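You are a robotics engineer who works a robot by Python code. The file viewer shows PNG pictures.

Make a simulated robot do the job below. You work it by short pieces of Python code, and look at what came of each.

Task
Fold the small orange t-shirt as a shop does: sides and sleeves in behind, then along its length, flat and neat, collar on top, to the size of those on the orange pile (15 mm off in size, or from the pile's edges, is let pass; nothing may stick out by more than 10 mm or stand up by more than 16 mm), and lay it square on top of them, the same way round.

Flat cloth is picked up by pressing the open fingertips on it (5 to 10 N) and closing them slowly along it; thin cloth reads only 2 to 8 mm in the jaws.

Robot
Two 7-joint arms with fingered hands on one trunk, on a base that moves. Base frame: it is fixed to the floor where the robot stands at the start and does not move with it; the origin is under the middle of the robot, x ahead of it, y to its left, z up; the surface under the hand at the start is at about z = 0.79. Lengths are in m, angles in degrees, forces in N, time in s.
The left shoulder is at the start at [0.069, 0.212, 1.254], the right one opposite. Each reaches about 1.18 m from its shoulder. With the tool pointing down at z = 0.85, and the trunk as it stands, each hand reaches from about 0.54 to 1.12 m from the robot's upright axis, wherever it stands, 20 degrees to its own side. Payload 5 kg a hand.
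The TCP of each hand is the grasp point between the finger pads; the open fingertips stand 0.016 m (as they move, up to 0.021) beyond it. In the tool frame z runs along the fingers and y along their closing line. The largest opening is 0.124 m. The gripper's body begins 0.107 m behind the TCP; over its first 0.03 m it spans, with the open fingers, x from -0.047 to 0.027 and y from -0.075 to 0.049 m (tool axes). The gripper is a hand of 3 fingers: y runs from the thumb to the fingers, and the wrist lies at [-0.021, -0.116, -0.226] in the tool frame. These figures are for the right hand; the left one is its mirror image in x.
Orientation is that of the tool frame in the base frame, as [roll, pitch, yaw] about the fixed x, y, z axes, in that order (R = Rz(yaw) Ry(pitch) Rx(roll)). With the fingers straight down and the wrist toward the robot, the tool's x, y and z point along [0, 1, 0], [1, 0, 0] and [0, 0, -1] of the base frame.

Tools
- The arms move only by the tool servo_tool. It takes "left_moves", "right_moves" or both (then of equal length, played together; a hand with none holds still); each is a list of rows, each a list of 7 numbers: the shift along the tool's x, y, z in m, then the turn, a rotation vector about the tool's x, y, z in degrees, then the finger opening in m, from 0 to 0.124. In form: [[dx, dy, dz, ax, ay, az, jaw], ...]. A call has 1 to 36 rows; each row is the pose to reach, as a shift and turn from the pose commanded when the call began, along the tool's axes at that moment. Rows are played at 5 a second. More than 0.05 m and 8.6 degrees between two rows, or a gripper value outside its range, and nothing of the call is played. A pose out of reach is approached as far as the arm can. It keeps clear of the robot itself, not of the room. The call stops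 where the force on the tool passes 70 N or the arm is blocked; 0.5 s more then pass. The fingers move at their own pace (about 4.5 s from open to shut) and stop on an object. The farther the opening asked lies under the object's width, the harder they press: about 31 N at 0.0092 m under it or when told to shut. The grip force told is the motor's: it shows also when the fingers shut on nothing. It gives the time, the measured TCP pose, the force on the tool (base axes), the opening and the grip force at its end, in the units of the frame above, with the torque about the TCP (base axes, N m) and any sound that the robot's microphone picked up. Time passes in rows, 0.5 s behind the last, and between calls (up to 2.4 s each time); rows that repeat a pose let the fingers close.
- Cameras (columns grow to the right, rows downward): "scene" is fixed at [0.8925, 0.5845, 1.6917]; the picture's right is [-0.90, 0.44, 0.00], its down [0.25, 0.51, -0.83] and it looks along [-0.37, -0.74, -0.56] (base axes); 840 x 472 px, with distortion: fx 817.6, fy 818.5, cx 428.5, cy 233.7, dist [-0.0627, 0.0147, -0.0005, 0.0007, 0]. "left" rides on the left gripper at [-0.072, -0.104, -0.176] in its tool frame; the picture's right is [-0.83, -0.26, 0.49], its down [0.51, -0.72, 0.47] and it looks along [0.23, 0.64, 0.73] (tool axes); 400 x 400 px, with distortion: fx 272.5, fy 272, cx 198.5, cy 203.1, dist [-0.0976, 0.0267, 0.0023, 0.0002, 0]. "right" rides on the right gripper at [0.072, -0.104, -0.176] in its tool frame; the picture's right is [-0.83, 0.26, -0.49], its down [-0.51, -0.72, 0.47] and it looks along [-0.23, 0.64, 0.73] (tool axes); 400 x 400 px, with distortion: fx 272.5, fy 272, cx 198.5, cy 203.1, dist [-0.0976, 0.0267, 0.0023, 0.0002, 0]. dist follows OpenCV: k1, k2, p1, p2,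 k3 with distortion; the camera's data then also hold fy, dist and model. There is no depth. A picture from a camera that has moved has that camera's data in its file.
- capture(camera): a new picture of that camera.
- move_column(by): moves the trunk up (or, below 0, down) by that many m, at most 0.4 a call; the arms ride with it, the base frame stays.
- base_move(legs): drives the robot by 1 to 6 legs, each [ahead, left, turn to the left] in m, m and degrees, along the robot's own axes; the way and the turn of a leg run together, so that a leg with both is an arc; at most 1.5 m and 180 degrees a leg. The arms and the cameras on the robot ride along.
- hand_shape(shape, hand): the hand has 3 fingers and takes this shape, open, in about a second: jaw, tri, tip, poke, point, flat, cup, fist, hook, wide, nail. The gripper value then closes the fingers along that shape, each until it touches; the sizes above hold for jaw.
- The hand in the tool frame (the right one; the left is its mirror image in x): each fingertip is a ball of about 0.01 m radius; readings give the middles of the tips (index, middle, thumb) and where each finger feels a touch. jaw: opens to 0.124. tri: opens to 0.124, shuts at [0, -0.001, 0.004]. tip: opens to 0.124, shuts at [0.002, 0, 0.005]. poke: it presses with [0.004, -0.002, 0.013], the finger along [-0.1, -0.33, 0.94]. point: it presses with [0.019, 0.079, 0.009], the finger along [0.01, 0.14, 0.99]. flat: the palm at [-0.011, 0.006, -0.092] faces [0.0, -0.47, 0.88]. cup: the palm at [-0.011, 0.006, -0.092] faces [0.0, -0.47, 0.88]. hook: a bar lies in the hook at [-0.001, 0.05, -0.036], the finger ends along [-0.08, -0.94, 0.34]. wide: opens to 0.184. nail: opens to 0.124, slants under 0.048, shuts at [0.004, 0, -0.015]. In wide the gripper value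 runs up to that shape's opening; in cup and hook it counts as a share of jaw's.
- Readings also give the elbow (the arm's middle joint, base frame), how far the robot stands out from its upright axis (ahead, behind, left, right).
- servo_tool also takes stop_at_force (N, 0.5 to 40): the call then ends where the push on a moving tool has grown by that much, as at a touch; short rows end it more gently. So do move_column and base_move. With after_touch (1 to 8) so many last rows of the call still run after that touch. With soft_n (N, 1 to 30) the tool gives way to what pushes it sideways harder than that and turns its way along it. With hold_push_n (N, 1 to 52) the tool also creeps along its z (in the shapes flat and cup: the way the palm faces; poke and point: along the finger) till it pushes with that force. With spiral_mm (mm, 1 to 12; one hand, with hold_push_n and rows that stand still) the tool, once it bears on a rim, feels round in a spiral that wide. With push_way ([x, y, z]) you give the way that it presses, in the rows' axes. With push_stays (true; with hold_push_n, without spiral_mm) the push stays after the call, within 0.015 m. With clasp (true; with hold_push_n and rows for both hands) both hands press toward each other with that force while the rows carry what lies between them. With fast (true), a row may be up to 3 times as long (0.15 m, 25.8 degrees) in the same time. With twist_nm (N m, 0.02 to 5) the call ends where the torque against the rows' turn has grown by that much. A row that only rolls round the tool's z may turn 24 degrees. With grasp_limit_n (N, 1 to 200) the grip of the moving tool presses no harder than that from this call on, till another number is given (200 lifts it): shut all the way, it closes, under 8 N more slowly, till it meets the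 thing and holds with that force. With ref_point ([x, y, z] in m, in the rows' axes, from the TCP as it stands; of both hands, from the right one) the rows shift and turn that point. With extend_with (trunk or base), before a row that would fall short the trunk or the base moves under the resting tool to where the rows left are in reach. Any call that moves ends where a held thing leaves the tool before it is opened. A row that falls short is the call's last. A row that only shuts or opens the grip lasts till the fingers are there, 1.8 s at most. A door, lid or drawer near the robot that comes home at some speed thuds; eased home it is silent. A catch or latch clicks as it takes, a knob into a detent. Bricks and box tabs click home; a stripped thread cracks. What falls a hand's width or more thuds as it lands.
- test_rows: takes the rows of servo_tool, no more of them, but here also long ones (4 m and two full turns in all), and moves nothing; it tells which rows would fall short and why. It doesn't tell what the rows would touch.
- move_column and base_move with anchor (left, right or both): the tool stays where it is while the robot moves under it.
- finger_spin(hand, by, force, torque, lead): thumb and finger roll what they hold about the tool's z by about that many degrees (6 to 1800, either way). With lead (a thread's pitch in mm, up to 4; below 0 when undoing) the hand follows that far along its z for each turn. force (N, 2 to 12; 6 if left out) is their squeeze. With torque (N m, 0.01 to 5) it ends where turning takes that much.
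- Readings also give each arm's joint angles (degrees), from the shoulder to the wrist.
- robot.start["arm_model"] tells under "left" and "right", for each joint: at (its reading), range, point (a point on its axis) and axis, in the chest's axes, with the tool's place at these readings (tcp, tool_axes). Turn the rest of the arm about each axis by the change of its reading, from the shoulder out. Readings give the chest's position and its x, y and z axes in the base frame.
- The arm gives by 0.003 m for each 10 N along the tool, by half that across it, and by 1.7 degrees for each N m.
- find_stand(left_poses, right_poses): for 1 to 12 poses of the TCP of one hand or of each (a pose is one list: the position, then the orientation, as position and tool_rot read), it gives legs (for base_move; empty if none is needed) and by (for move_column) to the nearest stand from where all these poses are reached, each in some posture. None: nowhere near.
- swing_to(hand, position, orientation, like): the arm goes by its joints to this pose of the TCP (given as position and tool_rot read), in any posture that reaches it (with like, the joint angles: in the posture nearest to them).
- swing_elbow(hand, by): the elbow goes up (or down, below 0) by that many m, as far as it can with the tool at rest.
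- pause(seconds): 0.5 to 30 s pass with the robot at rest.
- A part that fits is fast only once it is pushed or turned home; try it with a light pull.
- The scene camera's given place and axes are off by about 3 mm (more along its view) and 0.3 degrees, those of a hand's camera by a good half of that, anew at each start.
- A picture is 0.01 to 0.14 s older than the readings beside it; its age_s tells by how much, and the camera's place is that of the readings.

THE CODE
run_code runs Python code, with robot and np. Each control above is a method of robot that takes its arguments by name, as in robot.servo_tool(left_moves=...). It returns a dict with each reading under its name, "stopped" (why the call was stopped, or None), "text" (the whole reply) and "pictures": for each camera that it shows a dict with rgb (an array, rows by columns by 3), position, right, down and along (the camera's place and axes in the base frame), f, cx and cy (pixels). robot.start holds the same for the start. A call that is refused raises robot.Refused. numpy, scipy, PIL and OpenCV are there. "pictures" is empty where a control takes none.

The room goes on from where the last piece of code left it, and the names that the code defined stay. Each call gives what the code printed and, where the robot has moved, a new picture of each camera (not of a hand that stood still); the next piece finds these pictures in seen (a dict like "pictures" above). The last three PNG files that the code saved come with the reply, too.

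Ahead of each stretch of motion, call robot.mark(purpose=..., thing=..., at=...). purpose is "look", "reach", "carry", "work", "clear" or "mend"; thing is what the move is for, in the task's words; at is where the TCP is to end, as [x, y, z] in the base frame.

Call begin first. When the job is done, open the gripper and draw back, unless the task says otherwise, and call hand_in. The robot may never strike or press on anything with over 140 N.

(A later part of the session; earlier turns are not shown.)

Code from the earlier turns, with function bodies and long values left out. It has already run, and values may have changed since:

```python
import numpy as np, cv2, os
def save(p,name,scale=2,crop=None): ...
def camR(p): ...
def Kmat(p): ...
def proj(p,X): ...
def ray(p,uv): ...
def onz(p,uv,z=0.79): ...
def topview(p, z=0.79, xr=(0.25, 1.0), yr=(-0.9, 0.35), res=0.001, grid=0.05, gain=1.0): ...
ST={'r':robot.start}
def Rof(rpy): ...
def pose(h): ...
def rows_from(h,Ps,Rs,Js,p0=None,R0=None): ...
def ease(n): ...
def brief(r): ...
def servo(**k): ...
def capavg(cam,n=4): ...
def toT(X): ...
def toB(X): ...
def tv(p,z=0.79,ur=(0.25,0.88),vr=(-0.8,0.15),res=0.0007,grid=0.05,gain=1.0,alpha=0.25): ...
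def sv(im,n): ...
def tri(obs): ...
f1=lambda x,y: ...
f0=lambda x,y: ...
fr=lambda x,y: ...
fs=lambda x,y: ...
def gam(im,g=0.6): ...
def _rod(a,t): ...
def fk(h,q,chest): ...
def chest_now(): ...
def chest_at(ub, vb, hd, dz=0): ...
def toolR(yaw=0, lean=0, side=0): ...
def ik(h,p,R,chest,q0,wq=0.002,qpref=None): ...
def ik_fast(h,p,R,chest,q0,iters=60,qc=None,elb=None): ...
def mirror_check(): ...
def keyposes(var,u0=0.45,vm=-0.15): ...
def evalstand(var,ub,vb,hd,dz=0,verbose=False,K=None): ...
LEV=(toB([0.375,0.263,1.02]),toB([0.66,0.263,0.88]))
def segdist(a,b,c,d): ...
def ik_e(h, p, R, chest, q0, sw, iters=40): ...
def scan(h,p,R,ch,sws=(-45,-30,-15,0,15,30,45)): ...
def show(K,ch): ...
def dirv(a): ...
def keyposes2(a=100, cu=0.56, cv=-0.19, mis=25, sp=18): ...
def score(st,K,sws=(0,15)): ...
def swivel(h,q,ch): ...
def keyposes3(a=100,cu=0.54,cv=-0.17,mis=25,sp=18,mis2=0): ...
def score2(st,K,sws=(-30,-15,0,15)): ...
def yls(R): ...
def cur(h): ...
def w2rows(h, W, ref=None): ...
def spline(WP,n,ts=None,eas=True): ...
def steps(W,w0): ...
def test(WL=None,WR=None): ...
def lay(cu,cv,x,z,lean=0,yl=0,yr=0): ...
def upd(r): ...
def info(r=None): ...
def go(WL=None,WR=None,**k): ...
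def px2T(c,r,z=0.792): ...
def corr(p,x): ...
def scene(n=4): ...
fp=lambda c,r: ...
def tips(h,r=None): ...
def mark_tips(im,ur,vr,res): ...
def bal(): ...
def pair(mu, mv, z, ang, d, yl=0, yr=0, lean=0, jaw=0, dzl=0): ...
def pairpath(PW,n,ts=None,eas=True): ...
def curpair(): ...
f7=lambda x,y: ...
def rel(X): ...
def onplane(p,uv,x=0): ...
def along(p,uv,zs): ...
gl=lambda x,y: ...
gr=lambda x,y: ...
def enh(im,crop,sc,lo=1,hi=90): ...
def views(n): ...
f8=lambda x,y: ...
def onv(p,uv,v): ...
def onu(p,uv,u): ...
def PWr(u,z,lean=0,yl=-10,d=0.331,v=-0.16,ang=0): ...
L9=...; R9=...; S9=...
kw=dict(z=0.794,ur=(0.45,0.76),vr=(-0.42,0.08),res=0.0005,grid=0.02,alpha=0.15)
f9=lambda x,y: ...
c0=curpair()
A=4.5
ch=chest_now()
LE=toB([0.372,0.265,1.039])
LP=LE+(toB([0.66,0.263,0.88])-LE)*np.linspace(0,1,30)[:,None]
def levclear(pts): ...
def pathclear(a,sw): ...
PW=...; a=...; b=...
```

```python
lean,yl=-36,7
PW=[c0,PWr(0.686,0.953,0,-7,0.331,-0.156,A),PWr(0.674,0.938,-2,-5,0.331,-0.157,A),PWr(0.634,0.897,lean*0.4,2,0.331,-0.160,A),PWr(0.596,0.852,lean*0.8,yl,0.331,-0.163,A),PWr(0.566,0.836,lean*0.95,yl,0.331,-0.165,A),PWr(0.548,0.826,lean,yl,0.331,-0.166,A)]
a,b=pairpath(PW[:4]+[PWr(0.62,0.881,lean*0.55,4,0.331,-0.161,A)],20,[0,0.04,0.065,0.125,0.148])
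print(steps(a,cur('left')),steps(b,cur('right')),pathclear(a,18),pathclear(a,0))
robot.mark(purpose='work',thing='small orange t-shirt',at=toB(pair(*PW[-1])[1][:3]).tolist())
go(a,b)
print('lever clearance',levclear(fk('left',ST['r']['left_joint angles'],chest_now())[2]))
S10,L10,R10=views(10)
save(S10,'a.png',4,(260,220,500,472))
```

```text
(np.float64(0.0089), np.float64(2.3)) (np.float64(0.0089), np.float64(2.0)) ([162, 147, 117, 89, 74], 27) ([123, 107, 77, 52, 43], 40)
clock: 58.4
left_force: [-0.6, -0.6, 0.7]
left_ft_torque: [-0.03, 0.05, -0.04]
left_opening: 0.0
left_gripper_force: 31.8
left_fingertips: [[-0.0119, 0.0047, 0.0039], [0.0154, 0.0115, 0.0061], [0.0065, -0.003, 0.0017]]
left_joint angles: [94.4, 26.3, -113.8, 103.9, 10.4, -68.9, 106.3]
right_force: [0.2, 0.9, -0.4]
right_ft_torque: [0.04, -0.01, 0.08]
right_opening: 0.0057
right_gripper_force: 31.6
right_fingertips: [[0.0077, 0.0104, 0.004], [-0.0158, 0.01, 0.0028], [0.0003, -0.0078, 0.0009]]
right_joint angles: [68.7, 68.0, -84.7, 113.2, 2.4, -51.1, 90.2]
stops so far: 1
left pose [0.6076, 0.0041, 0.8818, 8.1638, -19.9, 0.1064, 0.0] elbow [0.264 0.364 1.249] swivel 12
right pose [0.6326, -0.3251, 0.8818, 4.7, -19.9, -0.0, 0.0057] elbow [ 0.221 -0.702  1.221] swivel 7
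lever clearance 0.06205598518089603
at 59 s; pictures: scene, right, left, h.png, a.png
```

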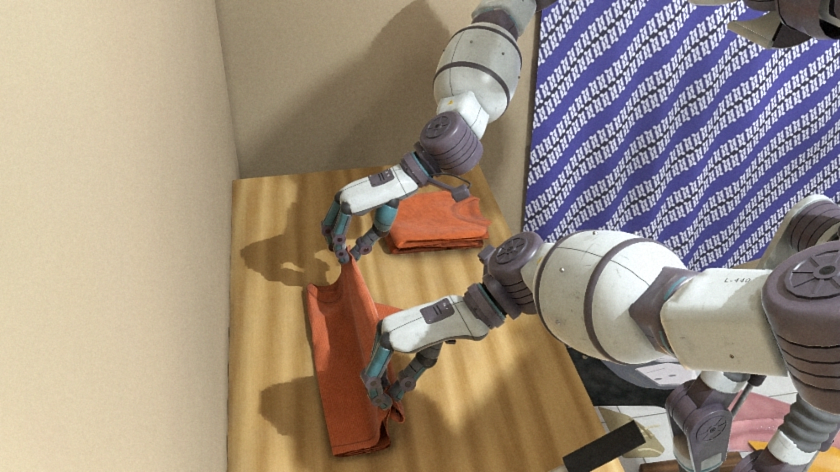

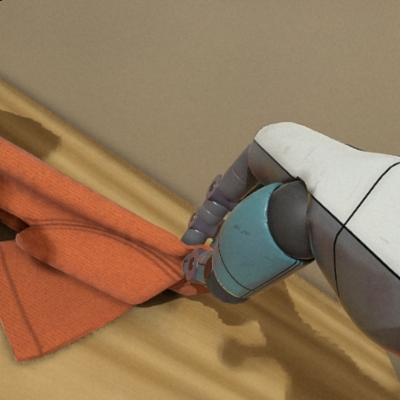

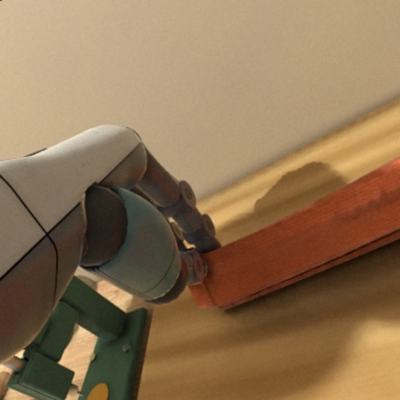

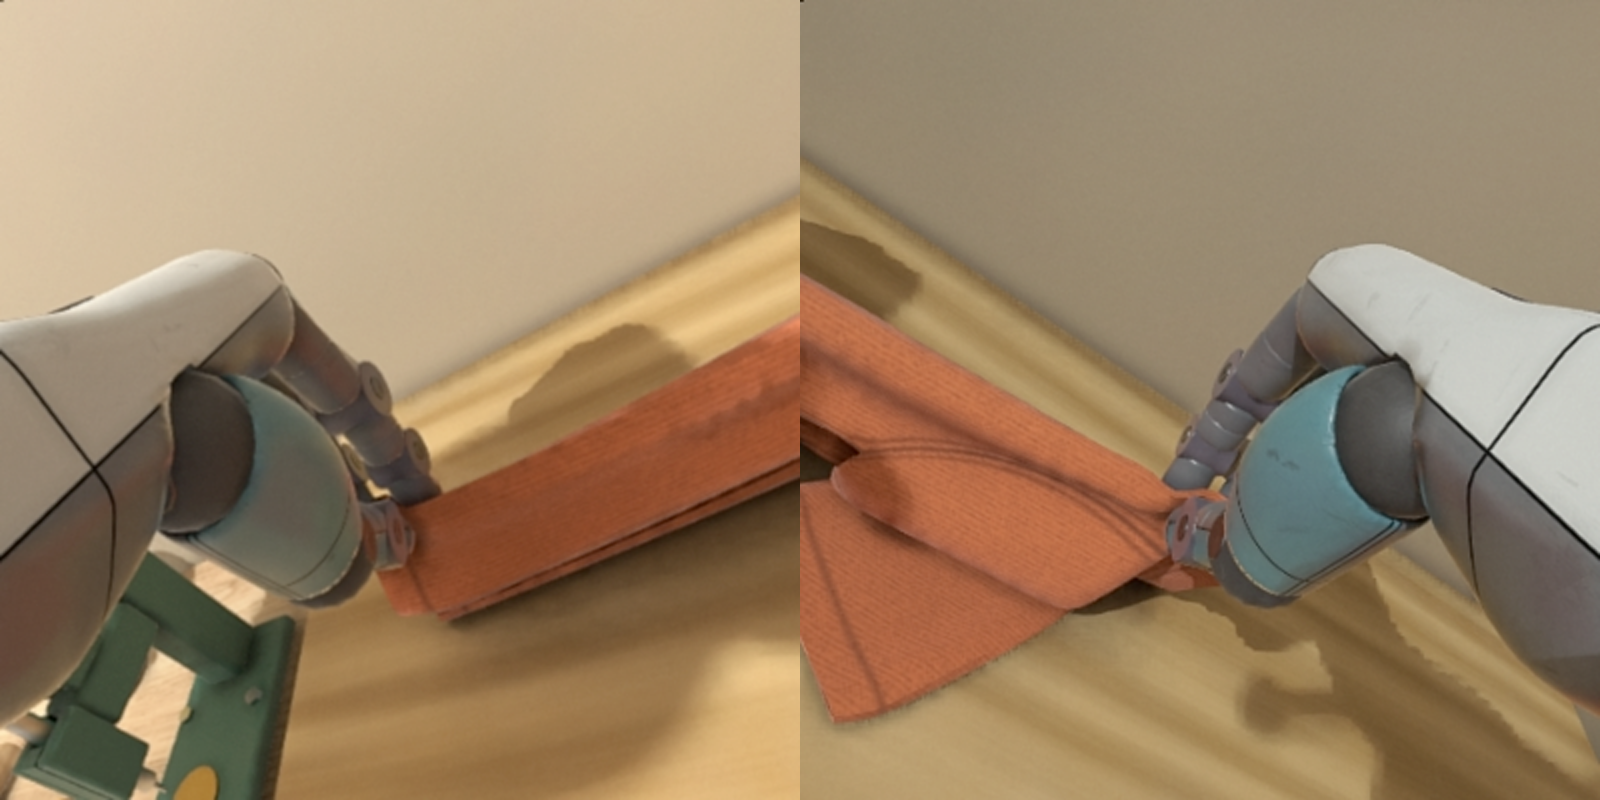

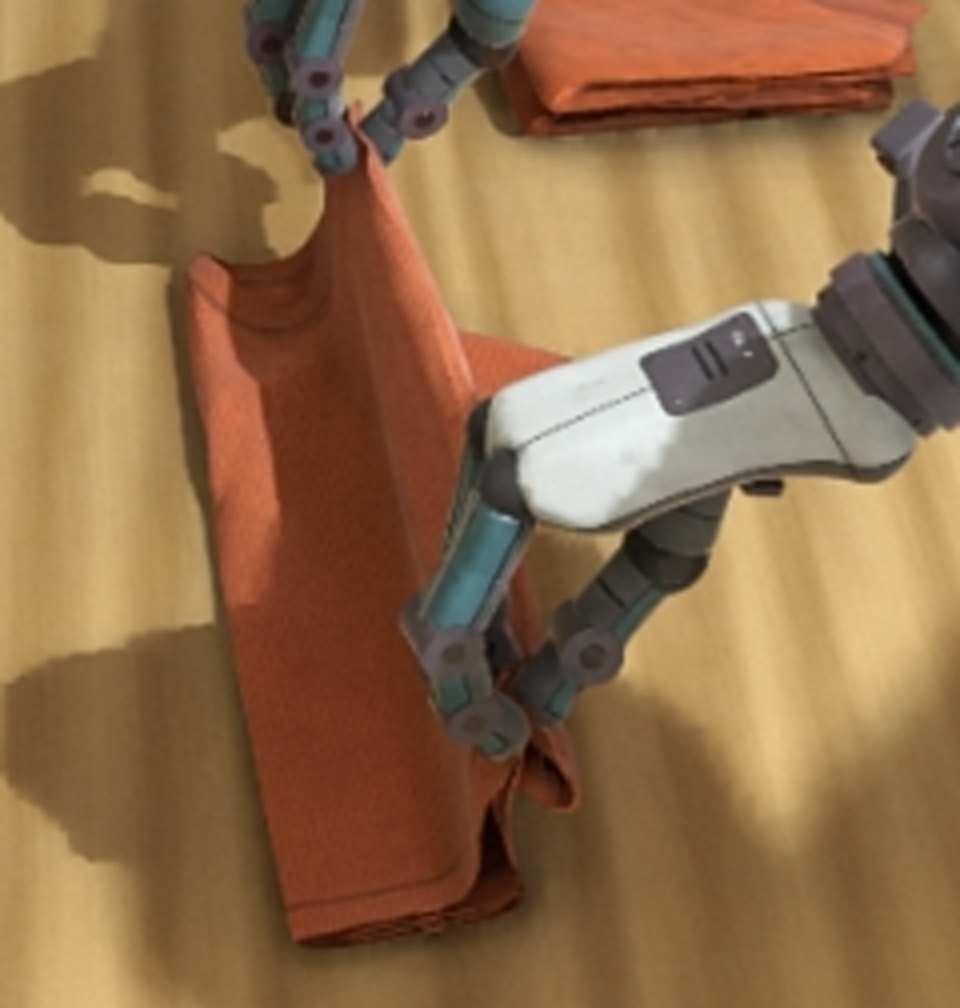

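```python
S10=scene(8)
sv(enh(S10['rgb'],(320,360,420,470),9,1,85),'a.png')
kw=dict(z=0.797,ur=(0.48,0.78),vr=(-0.42,0.08),res=0.0005,grid=0.02,alpha=0.15)
sv(np.vstack([tv(S10,**kw),tv(R10,**kw),tv(L10,gain=1.3,**kw)]),'b.png')
fa=lambda x,y:(260+(x+.5)/4-.5,220+(y+.5)/4-.5)
for nm,p in [('flap end',(570,808)),('flap out',(578,780)),('pinch',(525,745)),('front curve',(470,890)),('back',(510,850)),('R seam',(520,900)),('fold',(290,925))]:
    print(nm,onv(S10,fa(*p),0.025))
print(toT(tips('left')).round(4))
```

```text
flap end [0.5997 0.025  0.835 ]
flap out [0.5966 0.025  0.8484]
pinch [0.6145 0.025  0.8691]
front curve [0.6362 0.025  0.8003]
back [0.6214 0.025  0.8179]
R seam [0.6187 0.025  0.7913]
fold [0.7002 0.025  0.7953]
[[ 0.615  -0.0068  0.8797]
 [ 0.6181  0.0212  0.88  ]
 [ 0.6044  0.0103  0.8792]]
at 59 s; pictures: a.png, b.png
```

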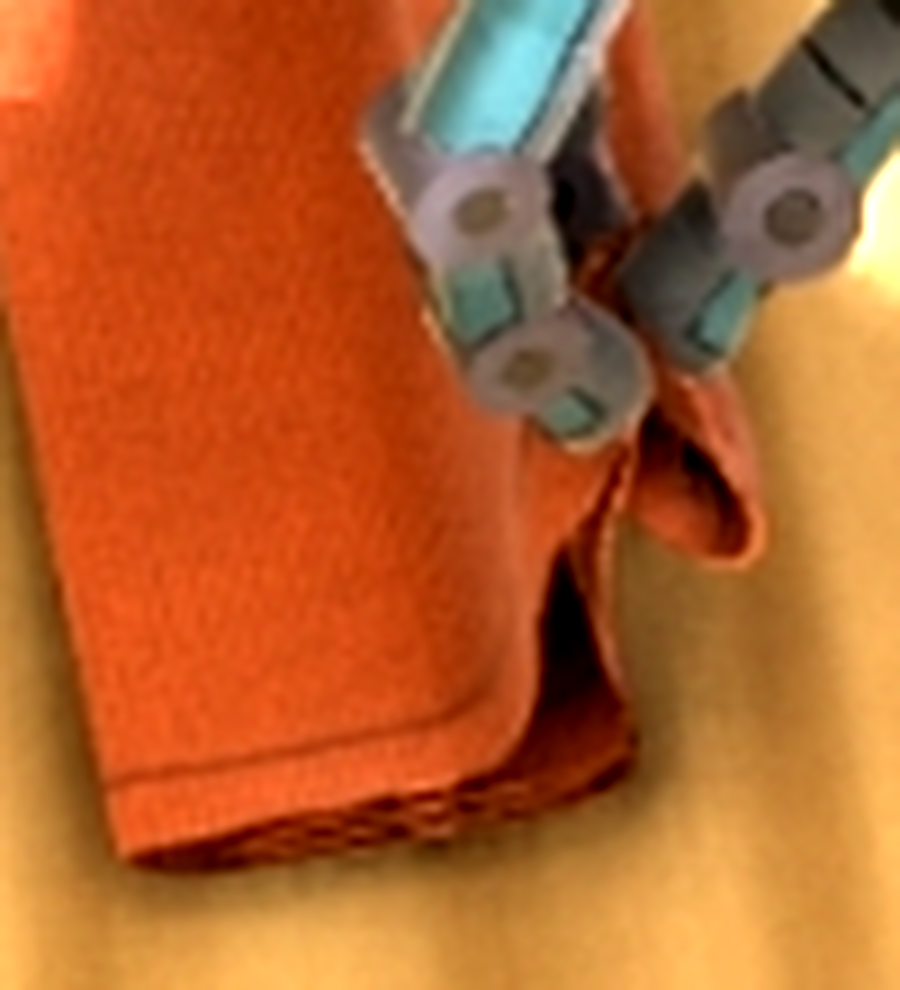

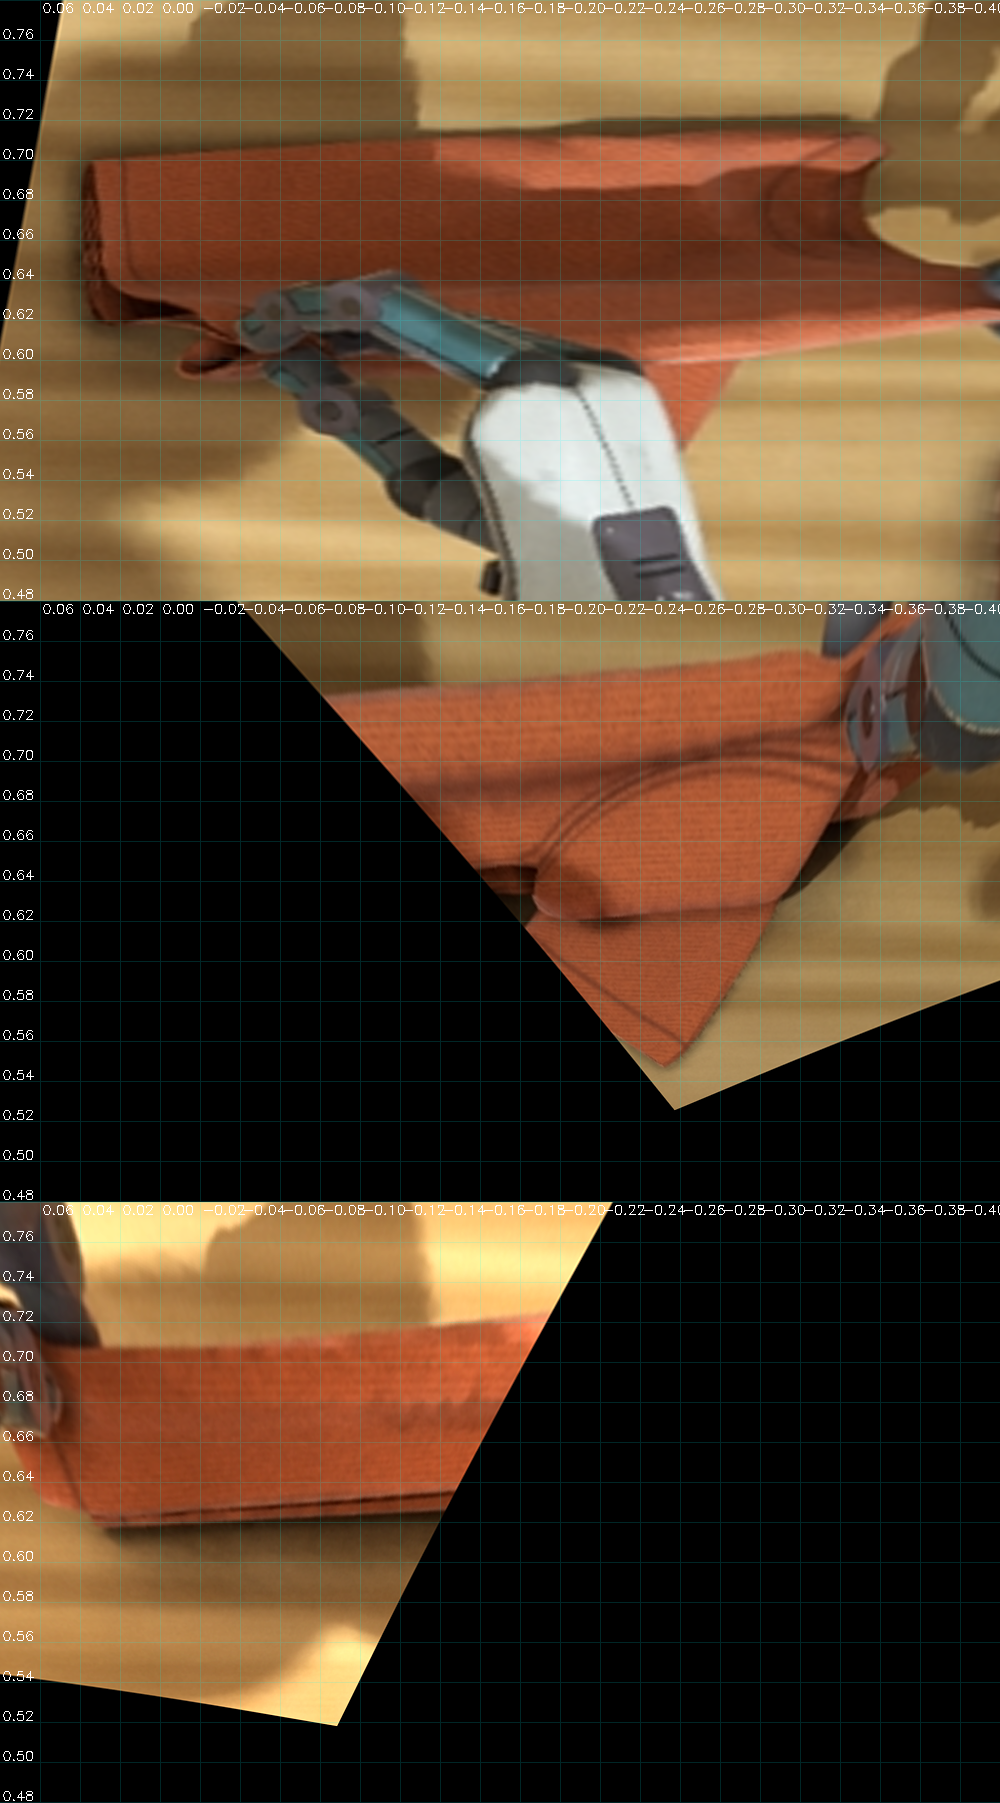

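```python
cl,cr=cur('left'),cur('right')
a=spline([cl,[0.617,0.005,0.915,5,-20,0,0],[0.617,0.005,0.937,4,-20,0,0]],12)
b=spline([cr,[0.622,-0.3245,0.908,1.5,-20,0,0],[0.600,-0.324,0.924,-1,-22,0,0]],12)
print(np.linalg.norm(a[:,:3]-b[:,:3],axis=1).round(4))
robot.mark(purpose='work',thing='small orange t-shirt',at=toB(b[-1][:3]).tolist())
go(a,b)
S11,L11,R11=views(11)
save(S11,'a.png',4,(260,220,500,472))
kw=dict(z=0.797,ur=(0.48,0.78),vr=(-0.42,0.08),res=0.0005,grid=0.02,alpha=0.15)
sv(np.vstack([tv(S11,**kw),tv(R11,**kw),tv(L11,gain=1.3,**kw)]),'b.png')
```

```text
[0.3302 0.33   0.3299 0.3298 0.3297 0.3296 0.3295 0.3294 0.3294 0.3295
 0.3296 0.3297]
clock: 61.4
left_force: [-1.0, -0.5, 0.4]
left_ft_torque: [-0.04, 0.0, -0.04]
left_opening: 0.0
left_gripper_force: 30.9
left_fingertips: [[-0.0119, 0.0047, 0.0039], [0.0154, 0.0115, 0.0061], [0.0065, -0.003, 0.0017]]
left_joint angles: [99.6, 28.5, -113.1, 106.9, 14.3, -65.4, 102.2]
right_force: [0.3, 0.4, -0.5]
right_ft_torque: [0.07, -0.06, 0.11]
right_opening: 0.0021
right_gripper_force: 31.3
right_fingertips: [[0.0093, 0.0113, 0.0044], [-0.0149, 0.01, 0.0037], [0.0004, -0.0057, 0.0018]]
right_joint angles: [68.6, 70.2, -83.1, 121.7, 1.6, -62.3, 93.3]
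stops so far: 1
left pose [0.6166, 0.0059, 0.9368, 4.2634, -20.1, 0.1065, 0.0] elbow [0.26  0.381 1.288] swivel 13
right pose [0.5999, -0.3242, 0.9241, -0.94, -21.8, 0.1077, 0.0021] elbow [ 0.21  -0.714  1.23 ] swivel 5
at 62 s; pictures: scene, right, left, h.png, a.png, b.png
```

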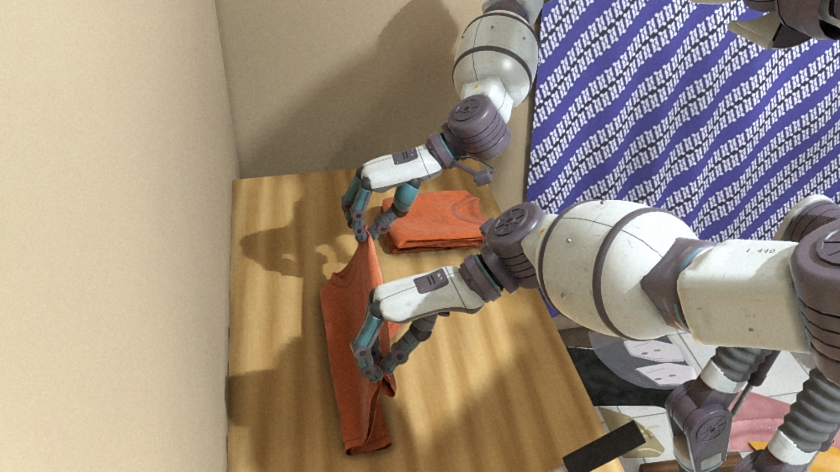

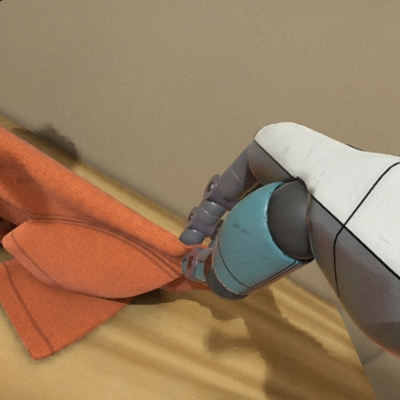

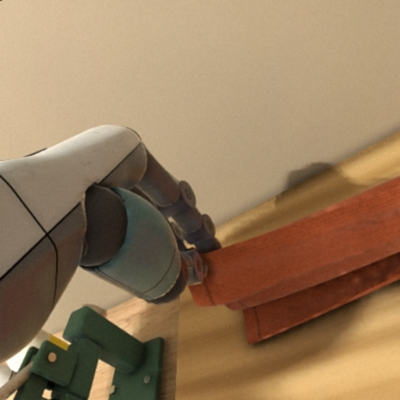

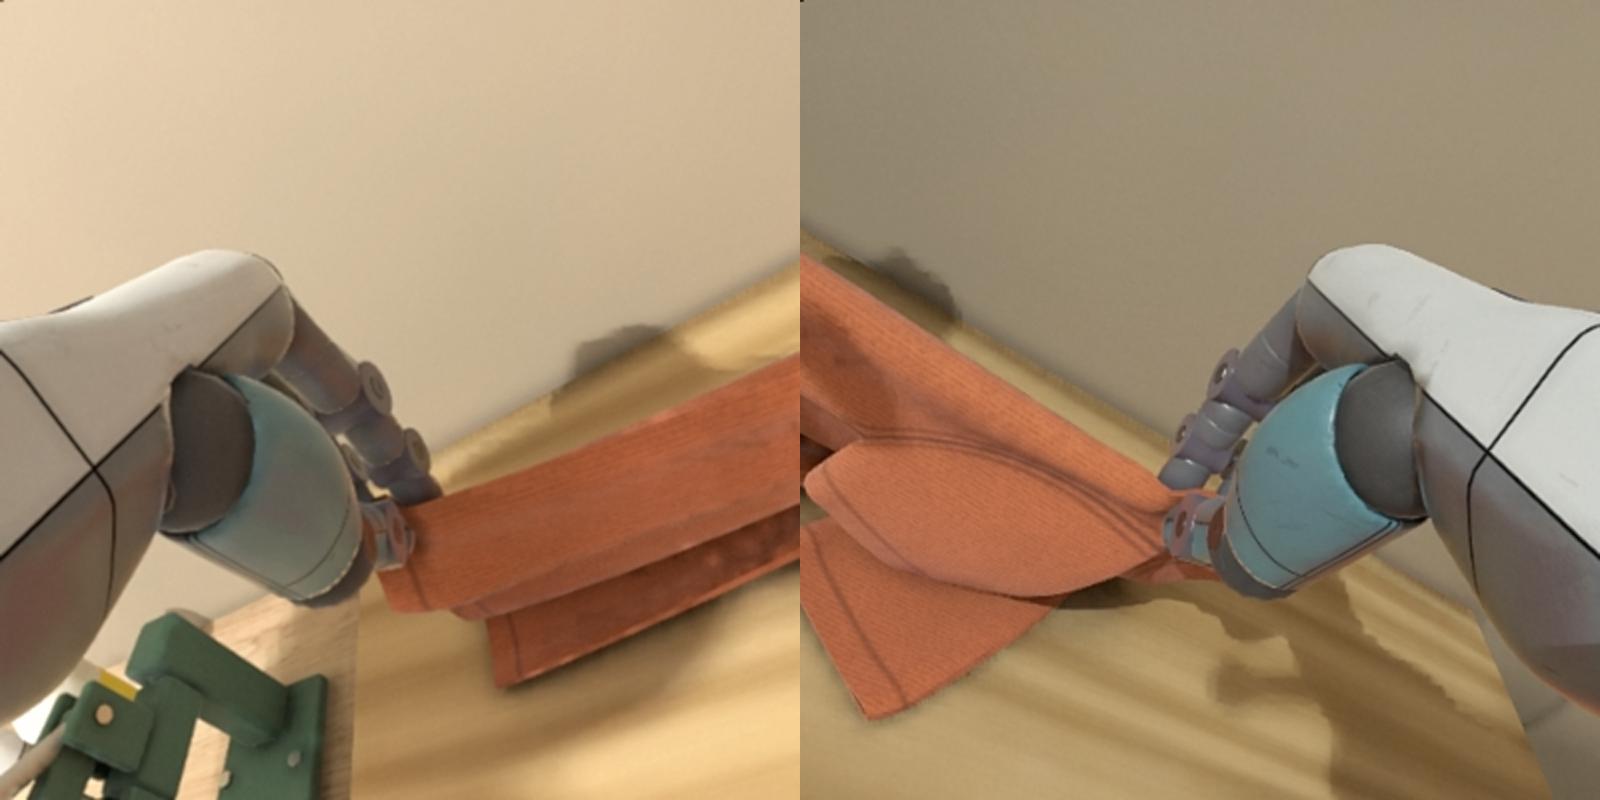

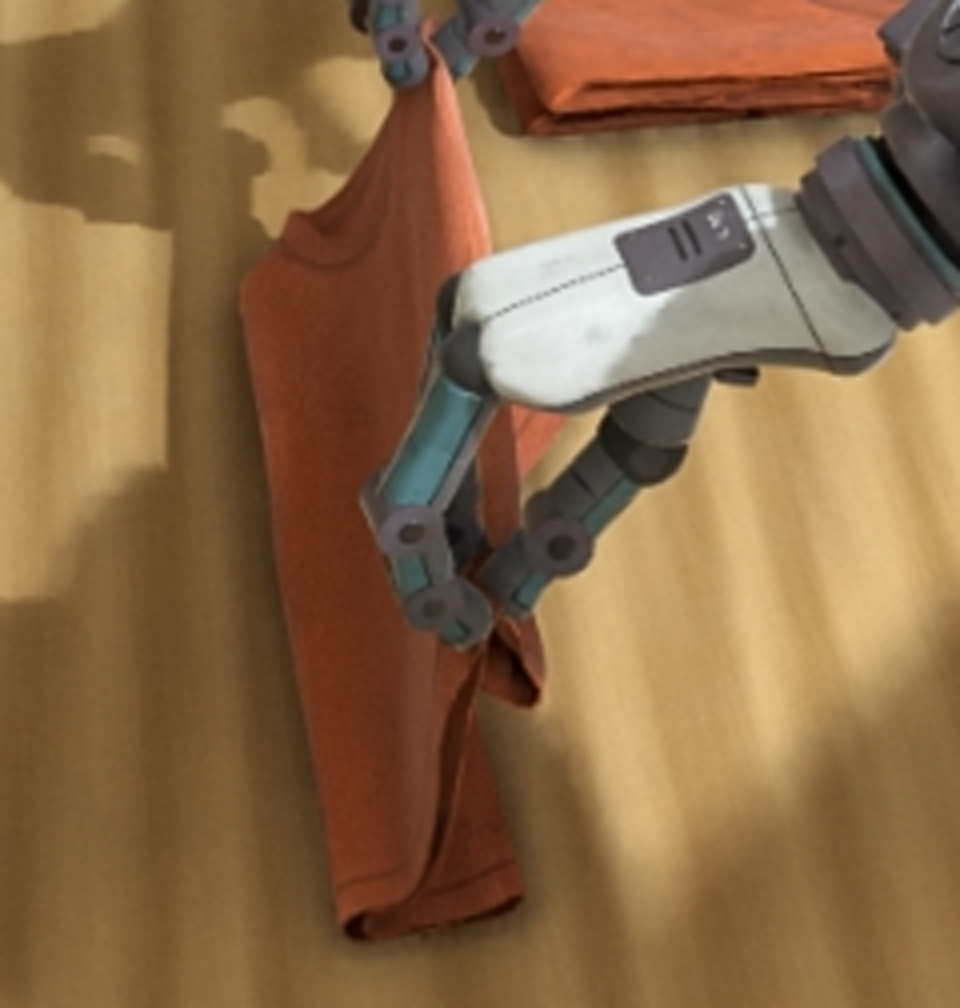

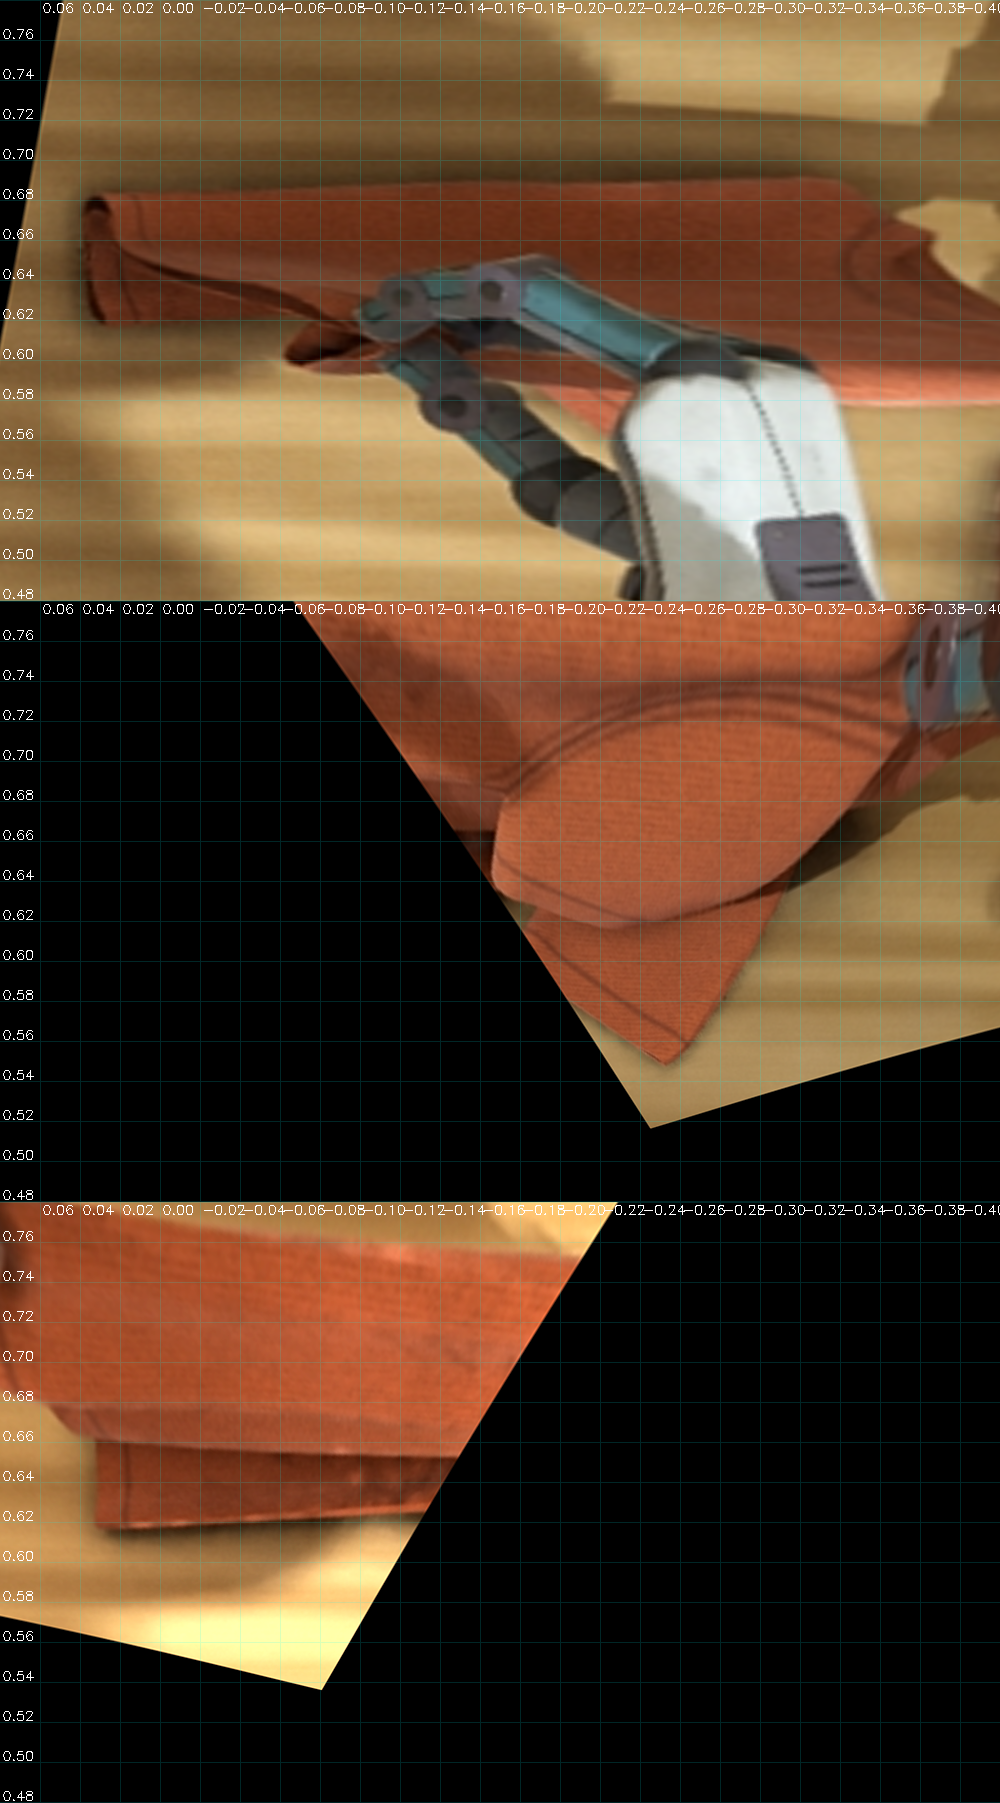

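```python
cl,cr=cur('left'),cur('right')
ts=[0,0.04,0.08,0.105,0.125,0.138]
a=spline([cl,[0.600,0.005,0.900,6,-27,0,0],[0.580,0.005,0.865,7,-33,0,0],[0.569,0.005,0.843,7,-36,0,0],[0.555,0.005,0.832,7,-37,0,0],[0.544,0.005,0.825,7,-38,0,0]],20,ts)
b=spline([cr,[0.590,-0.324,0.895,0,-27,0,0],[0.577,-0.324,0.865,0,-33,0,0],[0.568,-0.324,0.843,1,-36,0,0],[0.560,-0.324,0.832,1,-37,0,0],[0.553,-0.324,0.825,1,-38,0,0]],20,ts)
print(pathclear(a,13),pathclear(a,0),pathclear(a,-10))
t=test(a,b)
if 'every row' in t:
    robot.mark(purpose='work',thing='small orange t-shirt',at=toB(b[-1][:3]).tolist())
    go(a,b)
    print('lever clearance',levclear(fk('left',ST['r']['left_joint angles'],chest_now())[2]))
    S12,L12,R12=views(12)
    save(S12,'a.png',4,(280,230,520,472))
    kw=dict(z=0.80,ur=(0.46,0.76),vr=(-0.42,0.08),res=0.0005,grid=0.02,alpha=0.15)
    sv(np.vstack([tv(S12,**kw),tv(R12,**kw),tv(L12,gain=1.3,**kw)]),'b.png')
```

```text
([70, 52, 44, 46, 51], 25) ([48, 39, 42, 54, 66], 36) ([38, 38, 52, 69, 83], 36)
every row is in reach
left fingertips at the last pose, as now bent (base frame): [[0.529, -0.155, 0.825], [0.54, -0.128, 0.827], [0.524, -0.136, 0.822]]
right fingertips at the last pose, as now bent (base frame): [[0.46, -0.454, 0.827], [0.452, -0.478, 0.827], [0.443, -0.46, 0.819]]
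clock: 66.6
left_force: [-1.2, 0.3, 1.1]
left_ft_torque: [-0.03, 0.09, -0.1]
left_opening: 0.0
left_gripper_force: 31.2
left_fingertips: [[-0.0119, 0.0047, 0.0039], [0.0154, 0.0115, 0.0061], [0.0065, -0.003, 0.0017]]
left_joint angles: [83.8, 27.0, -120.3, 106.7, -20.7, -81.8, 118.8]
right_force: [-0.4, 0.1, -0.3]
right_ft_torque: [0.04, -0.09, 0.13]
right_opening: 0.0021
right_gripper_force: 31.0
right_fingertips: [[0.0093, 0.0113, 0.0044], [-0.015, 0.0093, 0.0041], [0.0015, -0.0063, 0.0017]]
right_joint angles: [53.1, 65.5, -87.9, 116.0, -37.5, -68.0, 115.1]
stops so far: 1
left pose [0.5437, 0.0046, 0.8247, 7.131, -37.5994, -0.3786, 0.0] elbow [0.233 0.365 1.168] swivel 11
right pose [0.5537, -0.3238, 0.8241, 0.7574, -38.1997, -0.2545, 0.0021] elbow [ 0.19  -0.7    1.163] swivel 12
lever clearance 0.05192271455930654
at 67 s; pictures: scene, right, left, h.png, a.png, b.png
```

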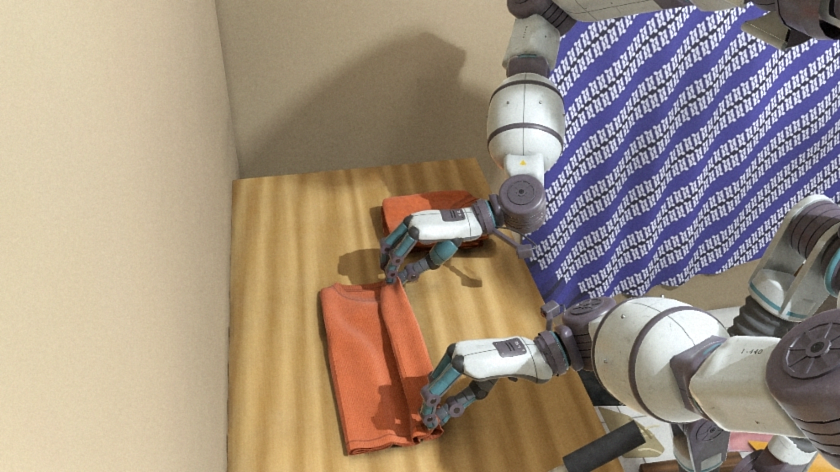

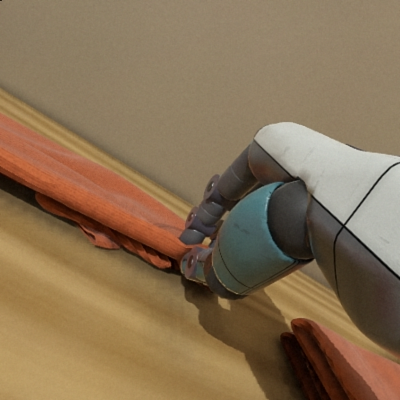

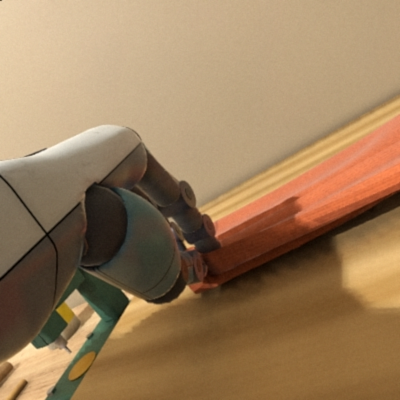

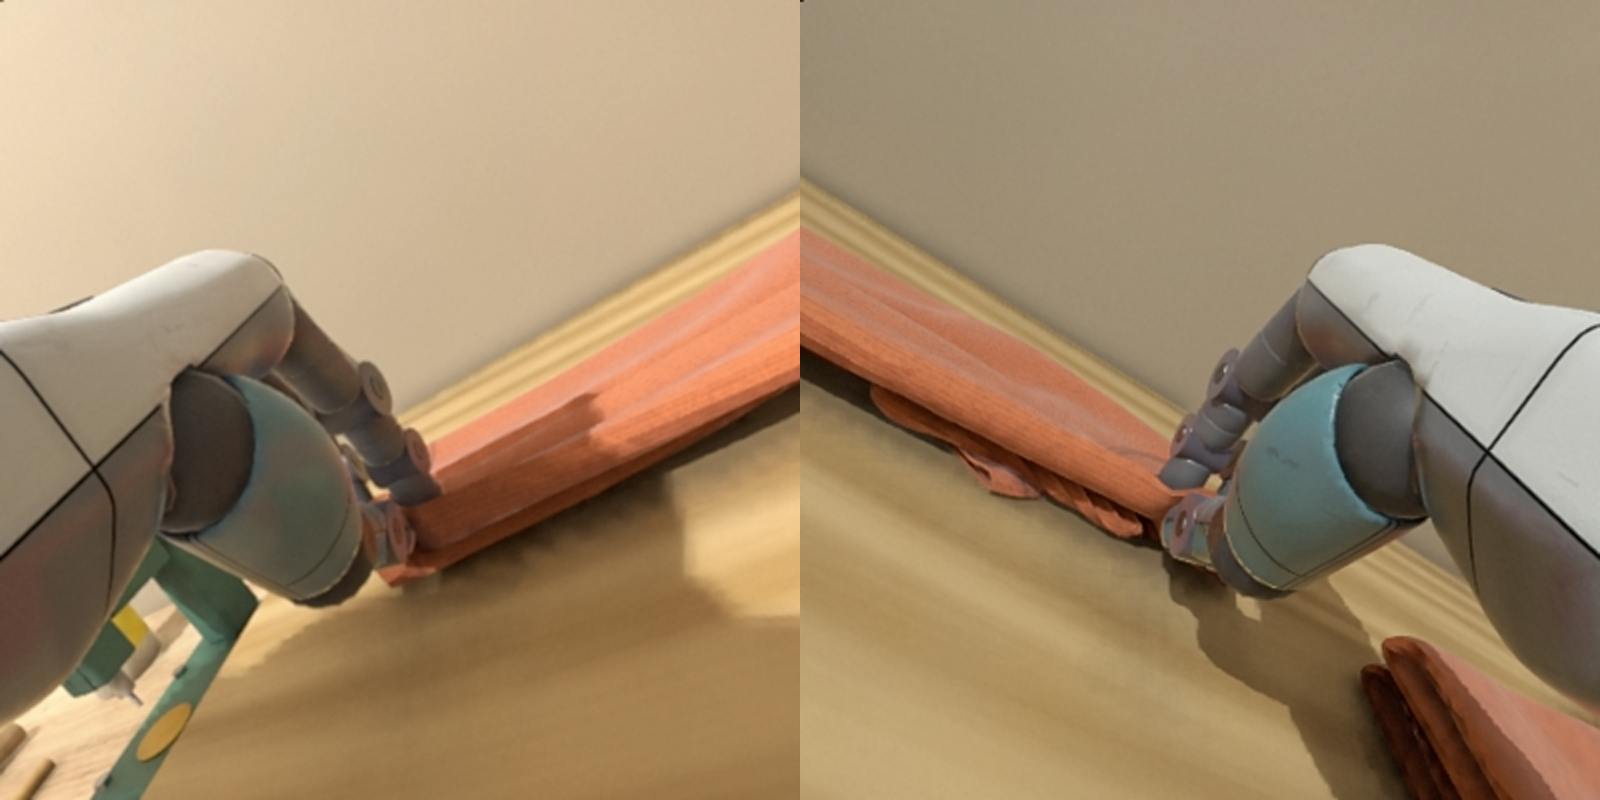

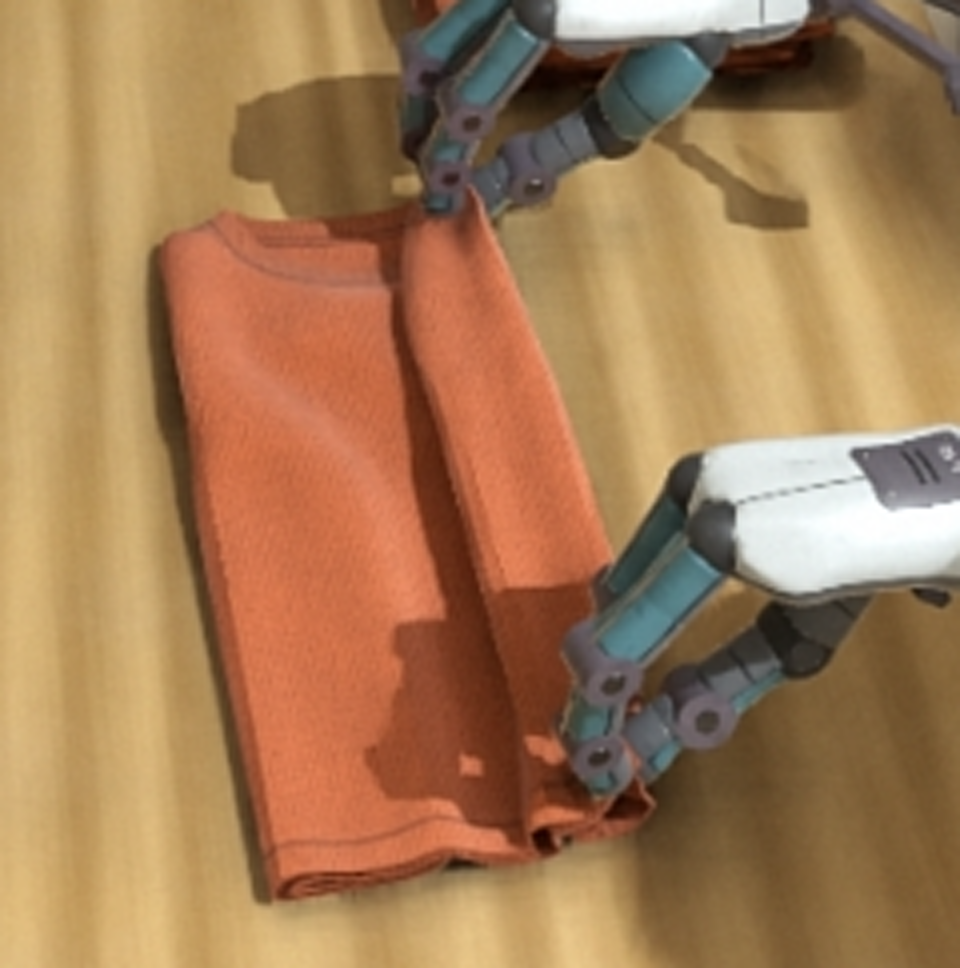

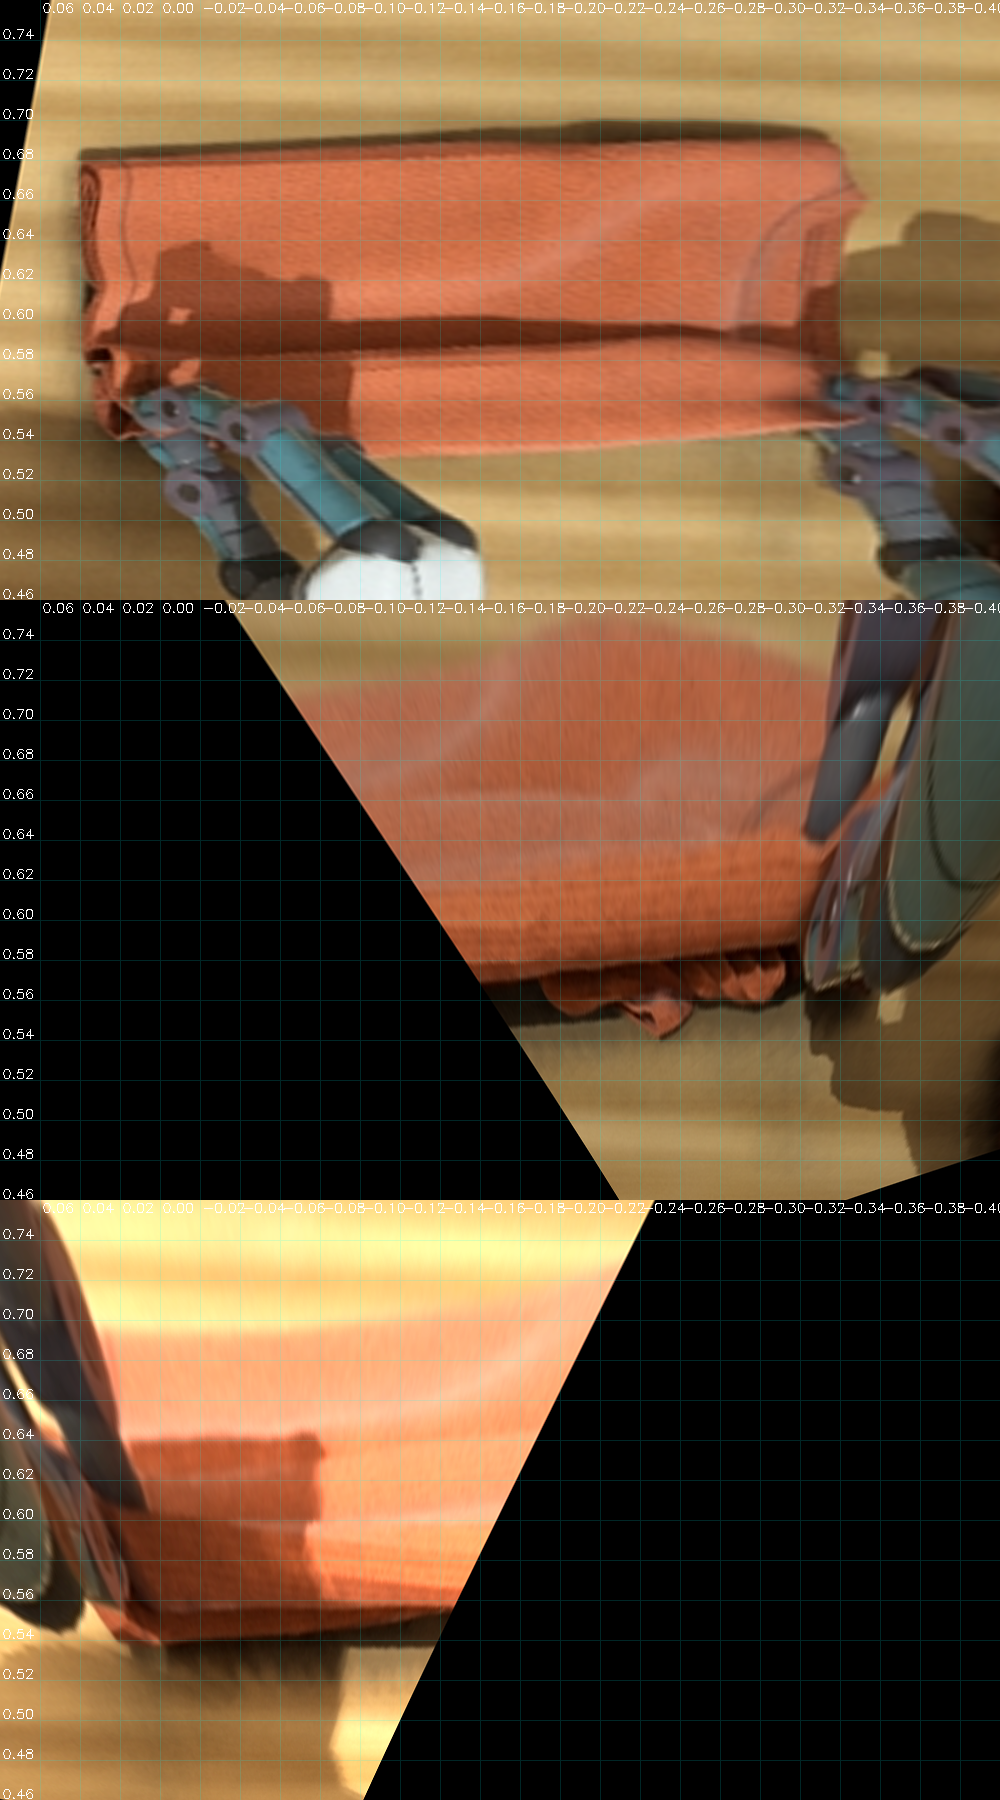

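```python
S12=scene(10); R12=capavg('right',8); L12=capavg('left',8)
def sectview(p,v,ur,zr,res=0.00015):
    us=np.arange(ur[1],ur[0],-res); zs=np.arange(zr[1],zr[0],-res)
    Uu,Zz=np.meshgrid(us,zs)
    uv=proj(p,toB(np.stack([Uu.ravel(),np.full(Uu.size,v),Zz.ravel()],1))).astype(np.float32)
    im=cv2.remap(p['rgb'],uv[:,0].reshape(Uu.shape),uv[:,1].reshape(Uu.shape),cv2.INTER_LANCZOS4)
    im=gam(im,0.8)
    for u in np.arange(np.ceil(ur[0]*100),ur[1]*100)/100:
        c=int((ur[1]-u)/res); cv2.line(im,(c,im.shape[0]-12),(c,im.shape[0]),(255,255,255),1); cv2.putText(im,'%.2f'%u,(c-15,im.shape[0]-16),0,0.4,(255,255,255),1)
    for z in np.arange(np.ceil(zr[0]*100),zr[1]*100)/100:
        r_=int((zr[1]-z)/res); cv2.line(im,(0,r_),(12,r_),(255,255,255),1); cv2.putText(im,'%.2f'%z,(14,r_+4),0,0.4,(255,255,255),1)
    return im
sv(sectview(S12,0.032,(0.50,0.71),(0.77,0.86)),'a.png')
save(gam(R12['rgb'],0.8),'b.png',6,(0,110,230,300)); save(gam(L12['rgb'],0.8),'c.png',6,(170,110,400,310))
```

```text
at 67 s; pictures: a.png, b.png, c.png
```

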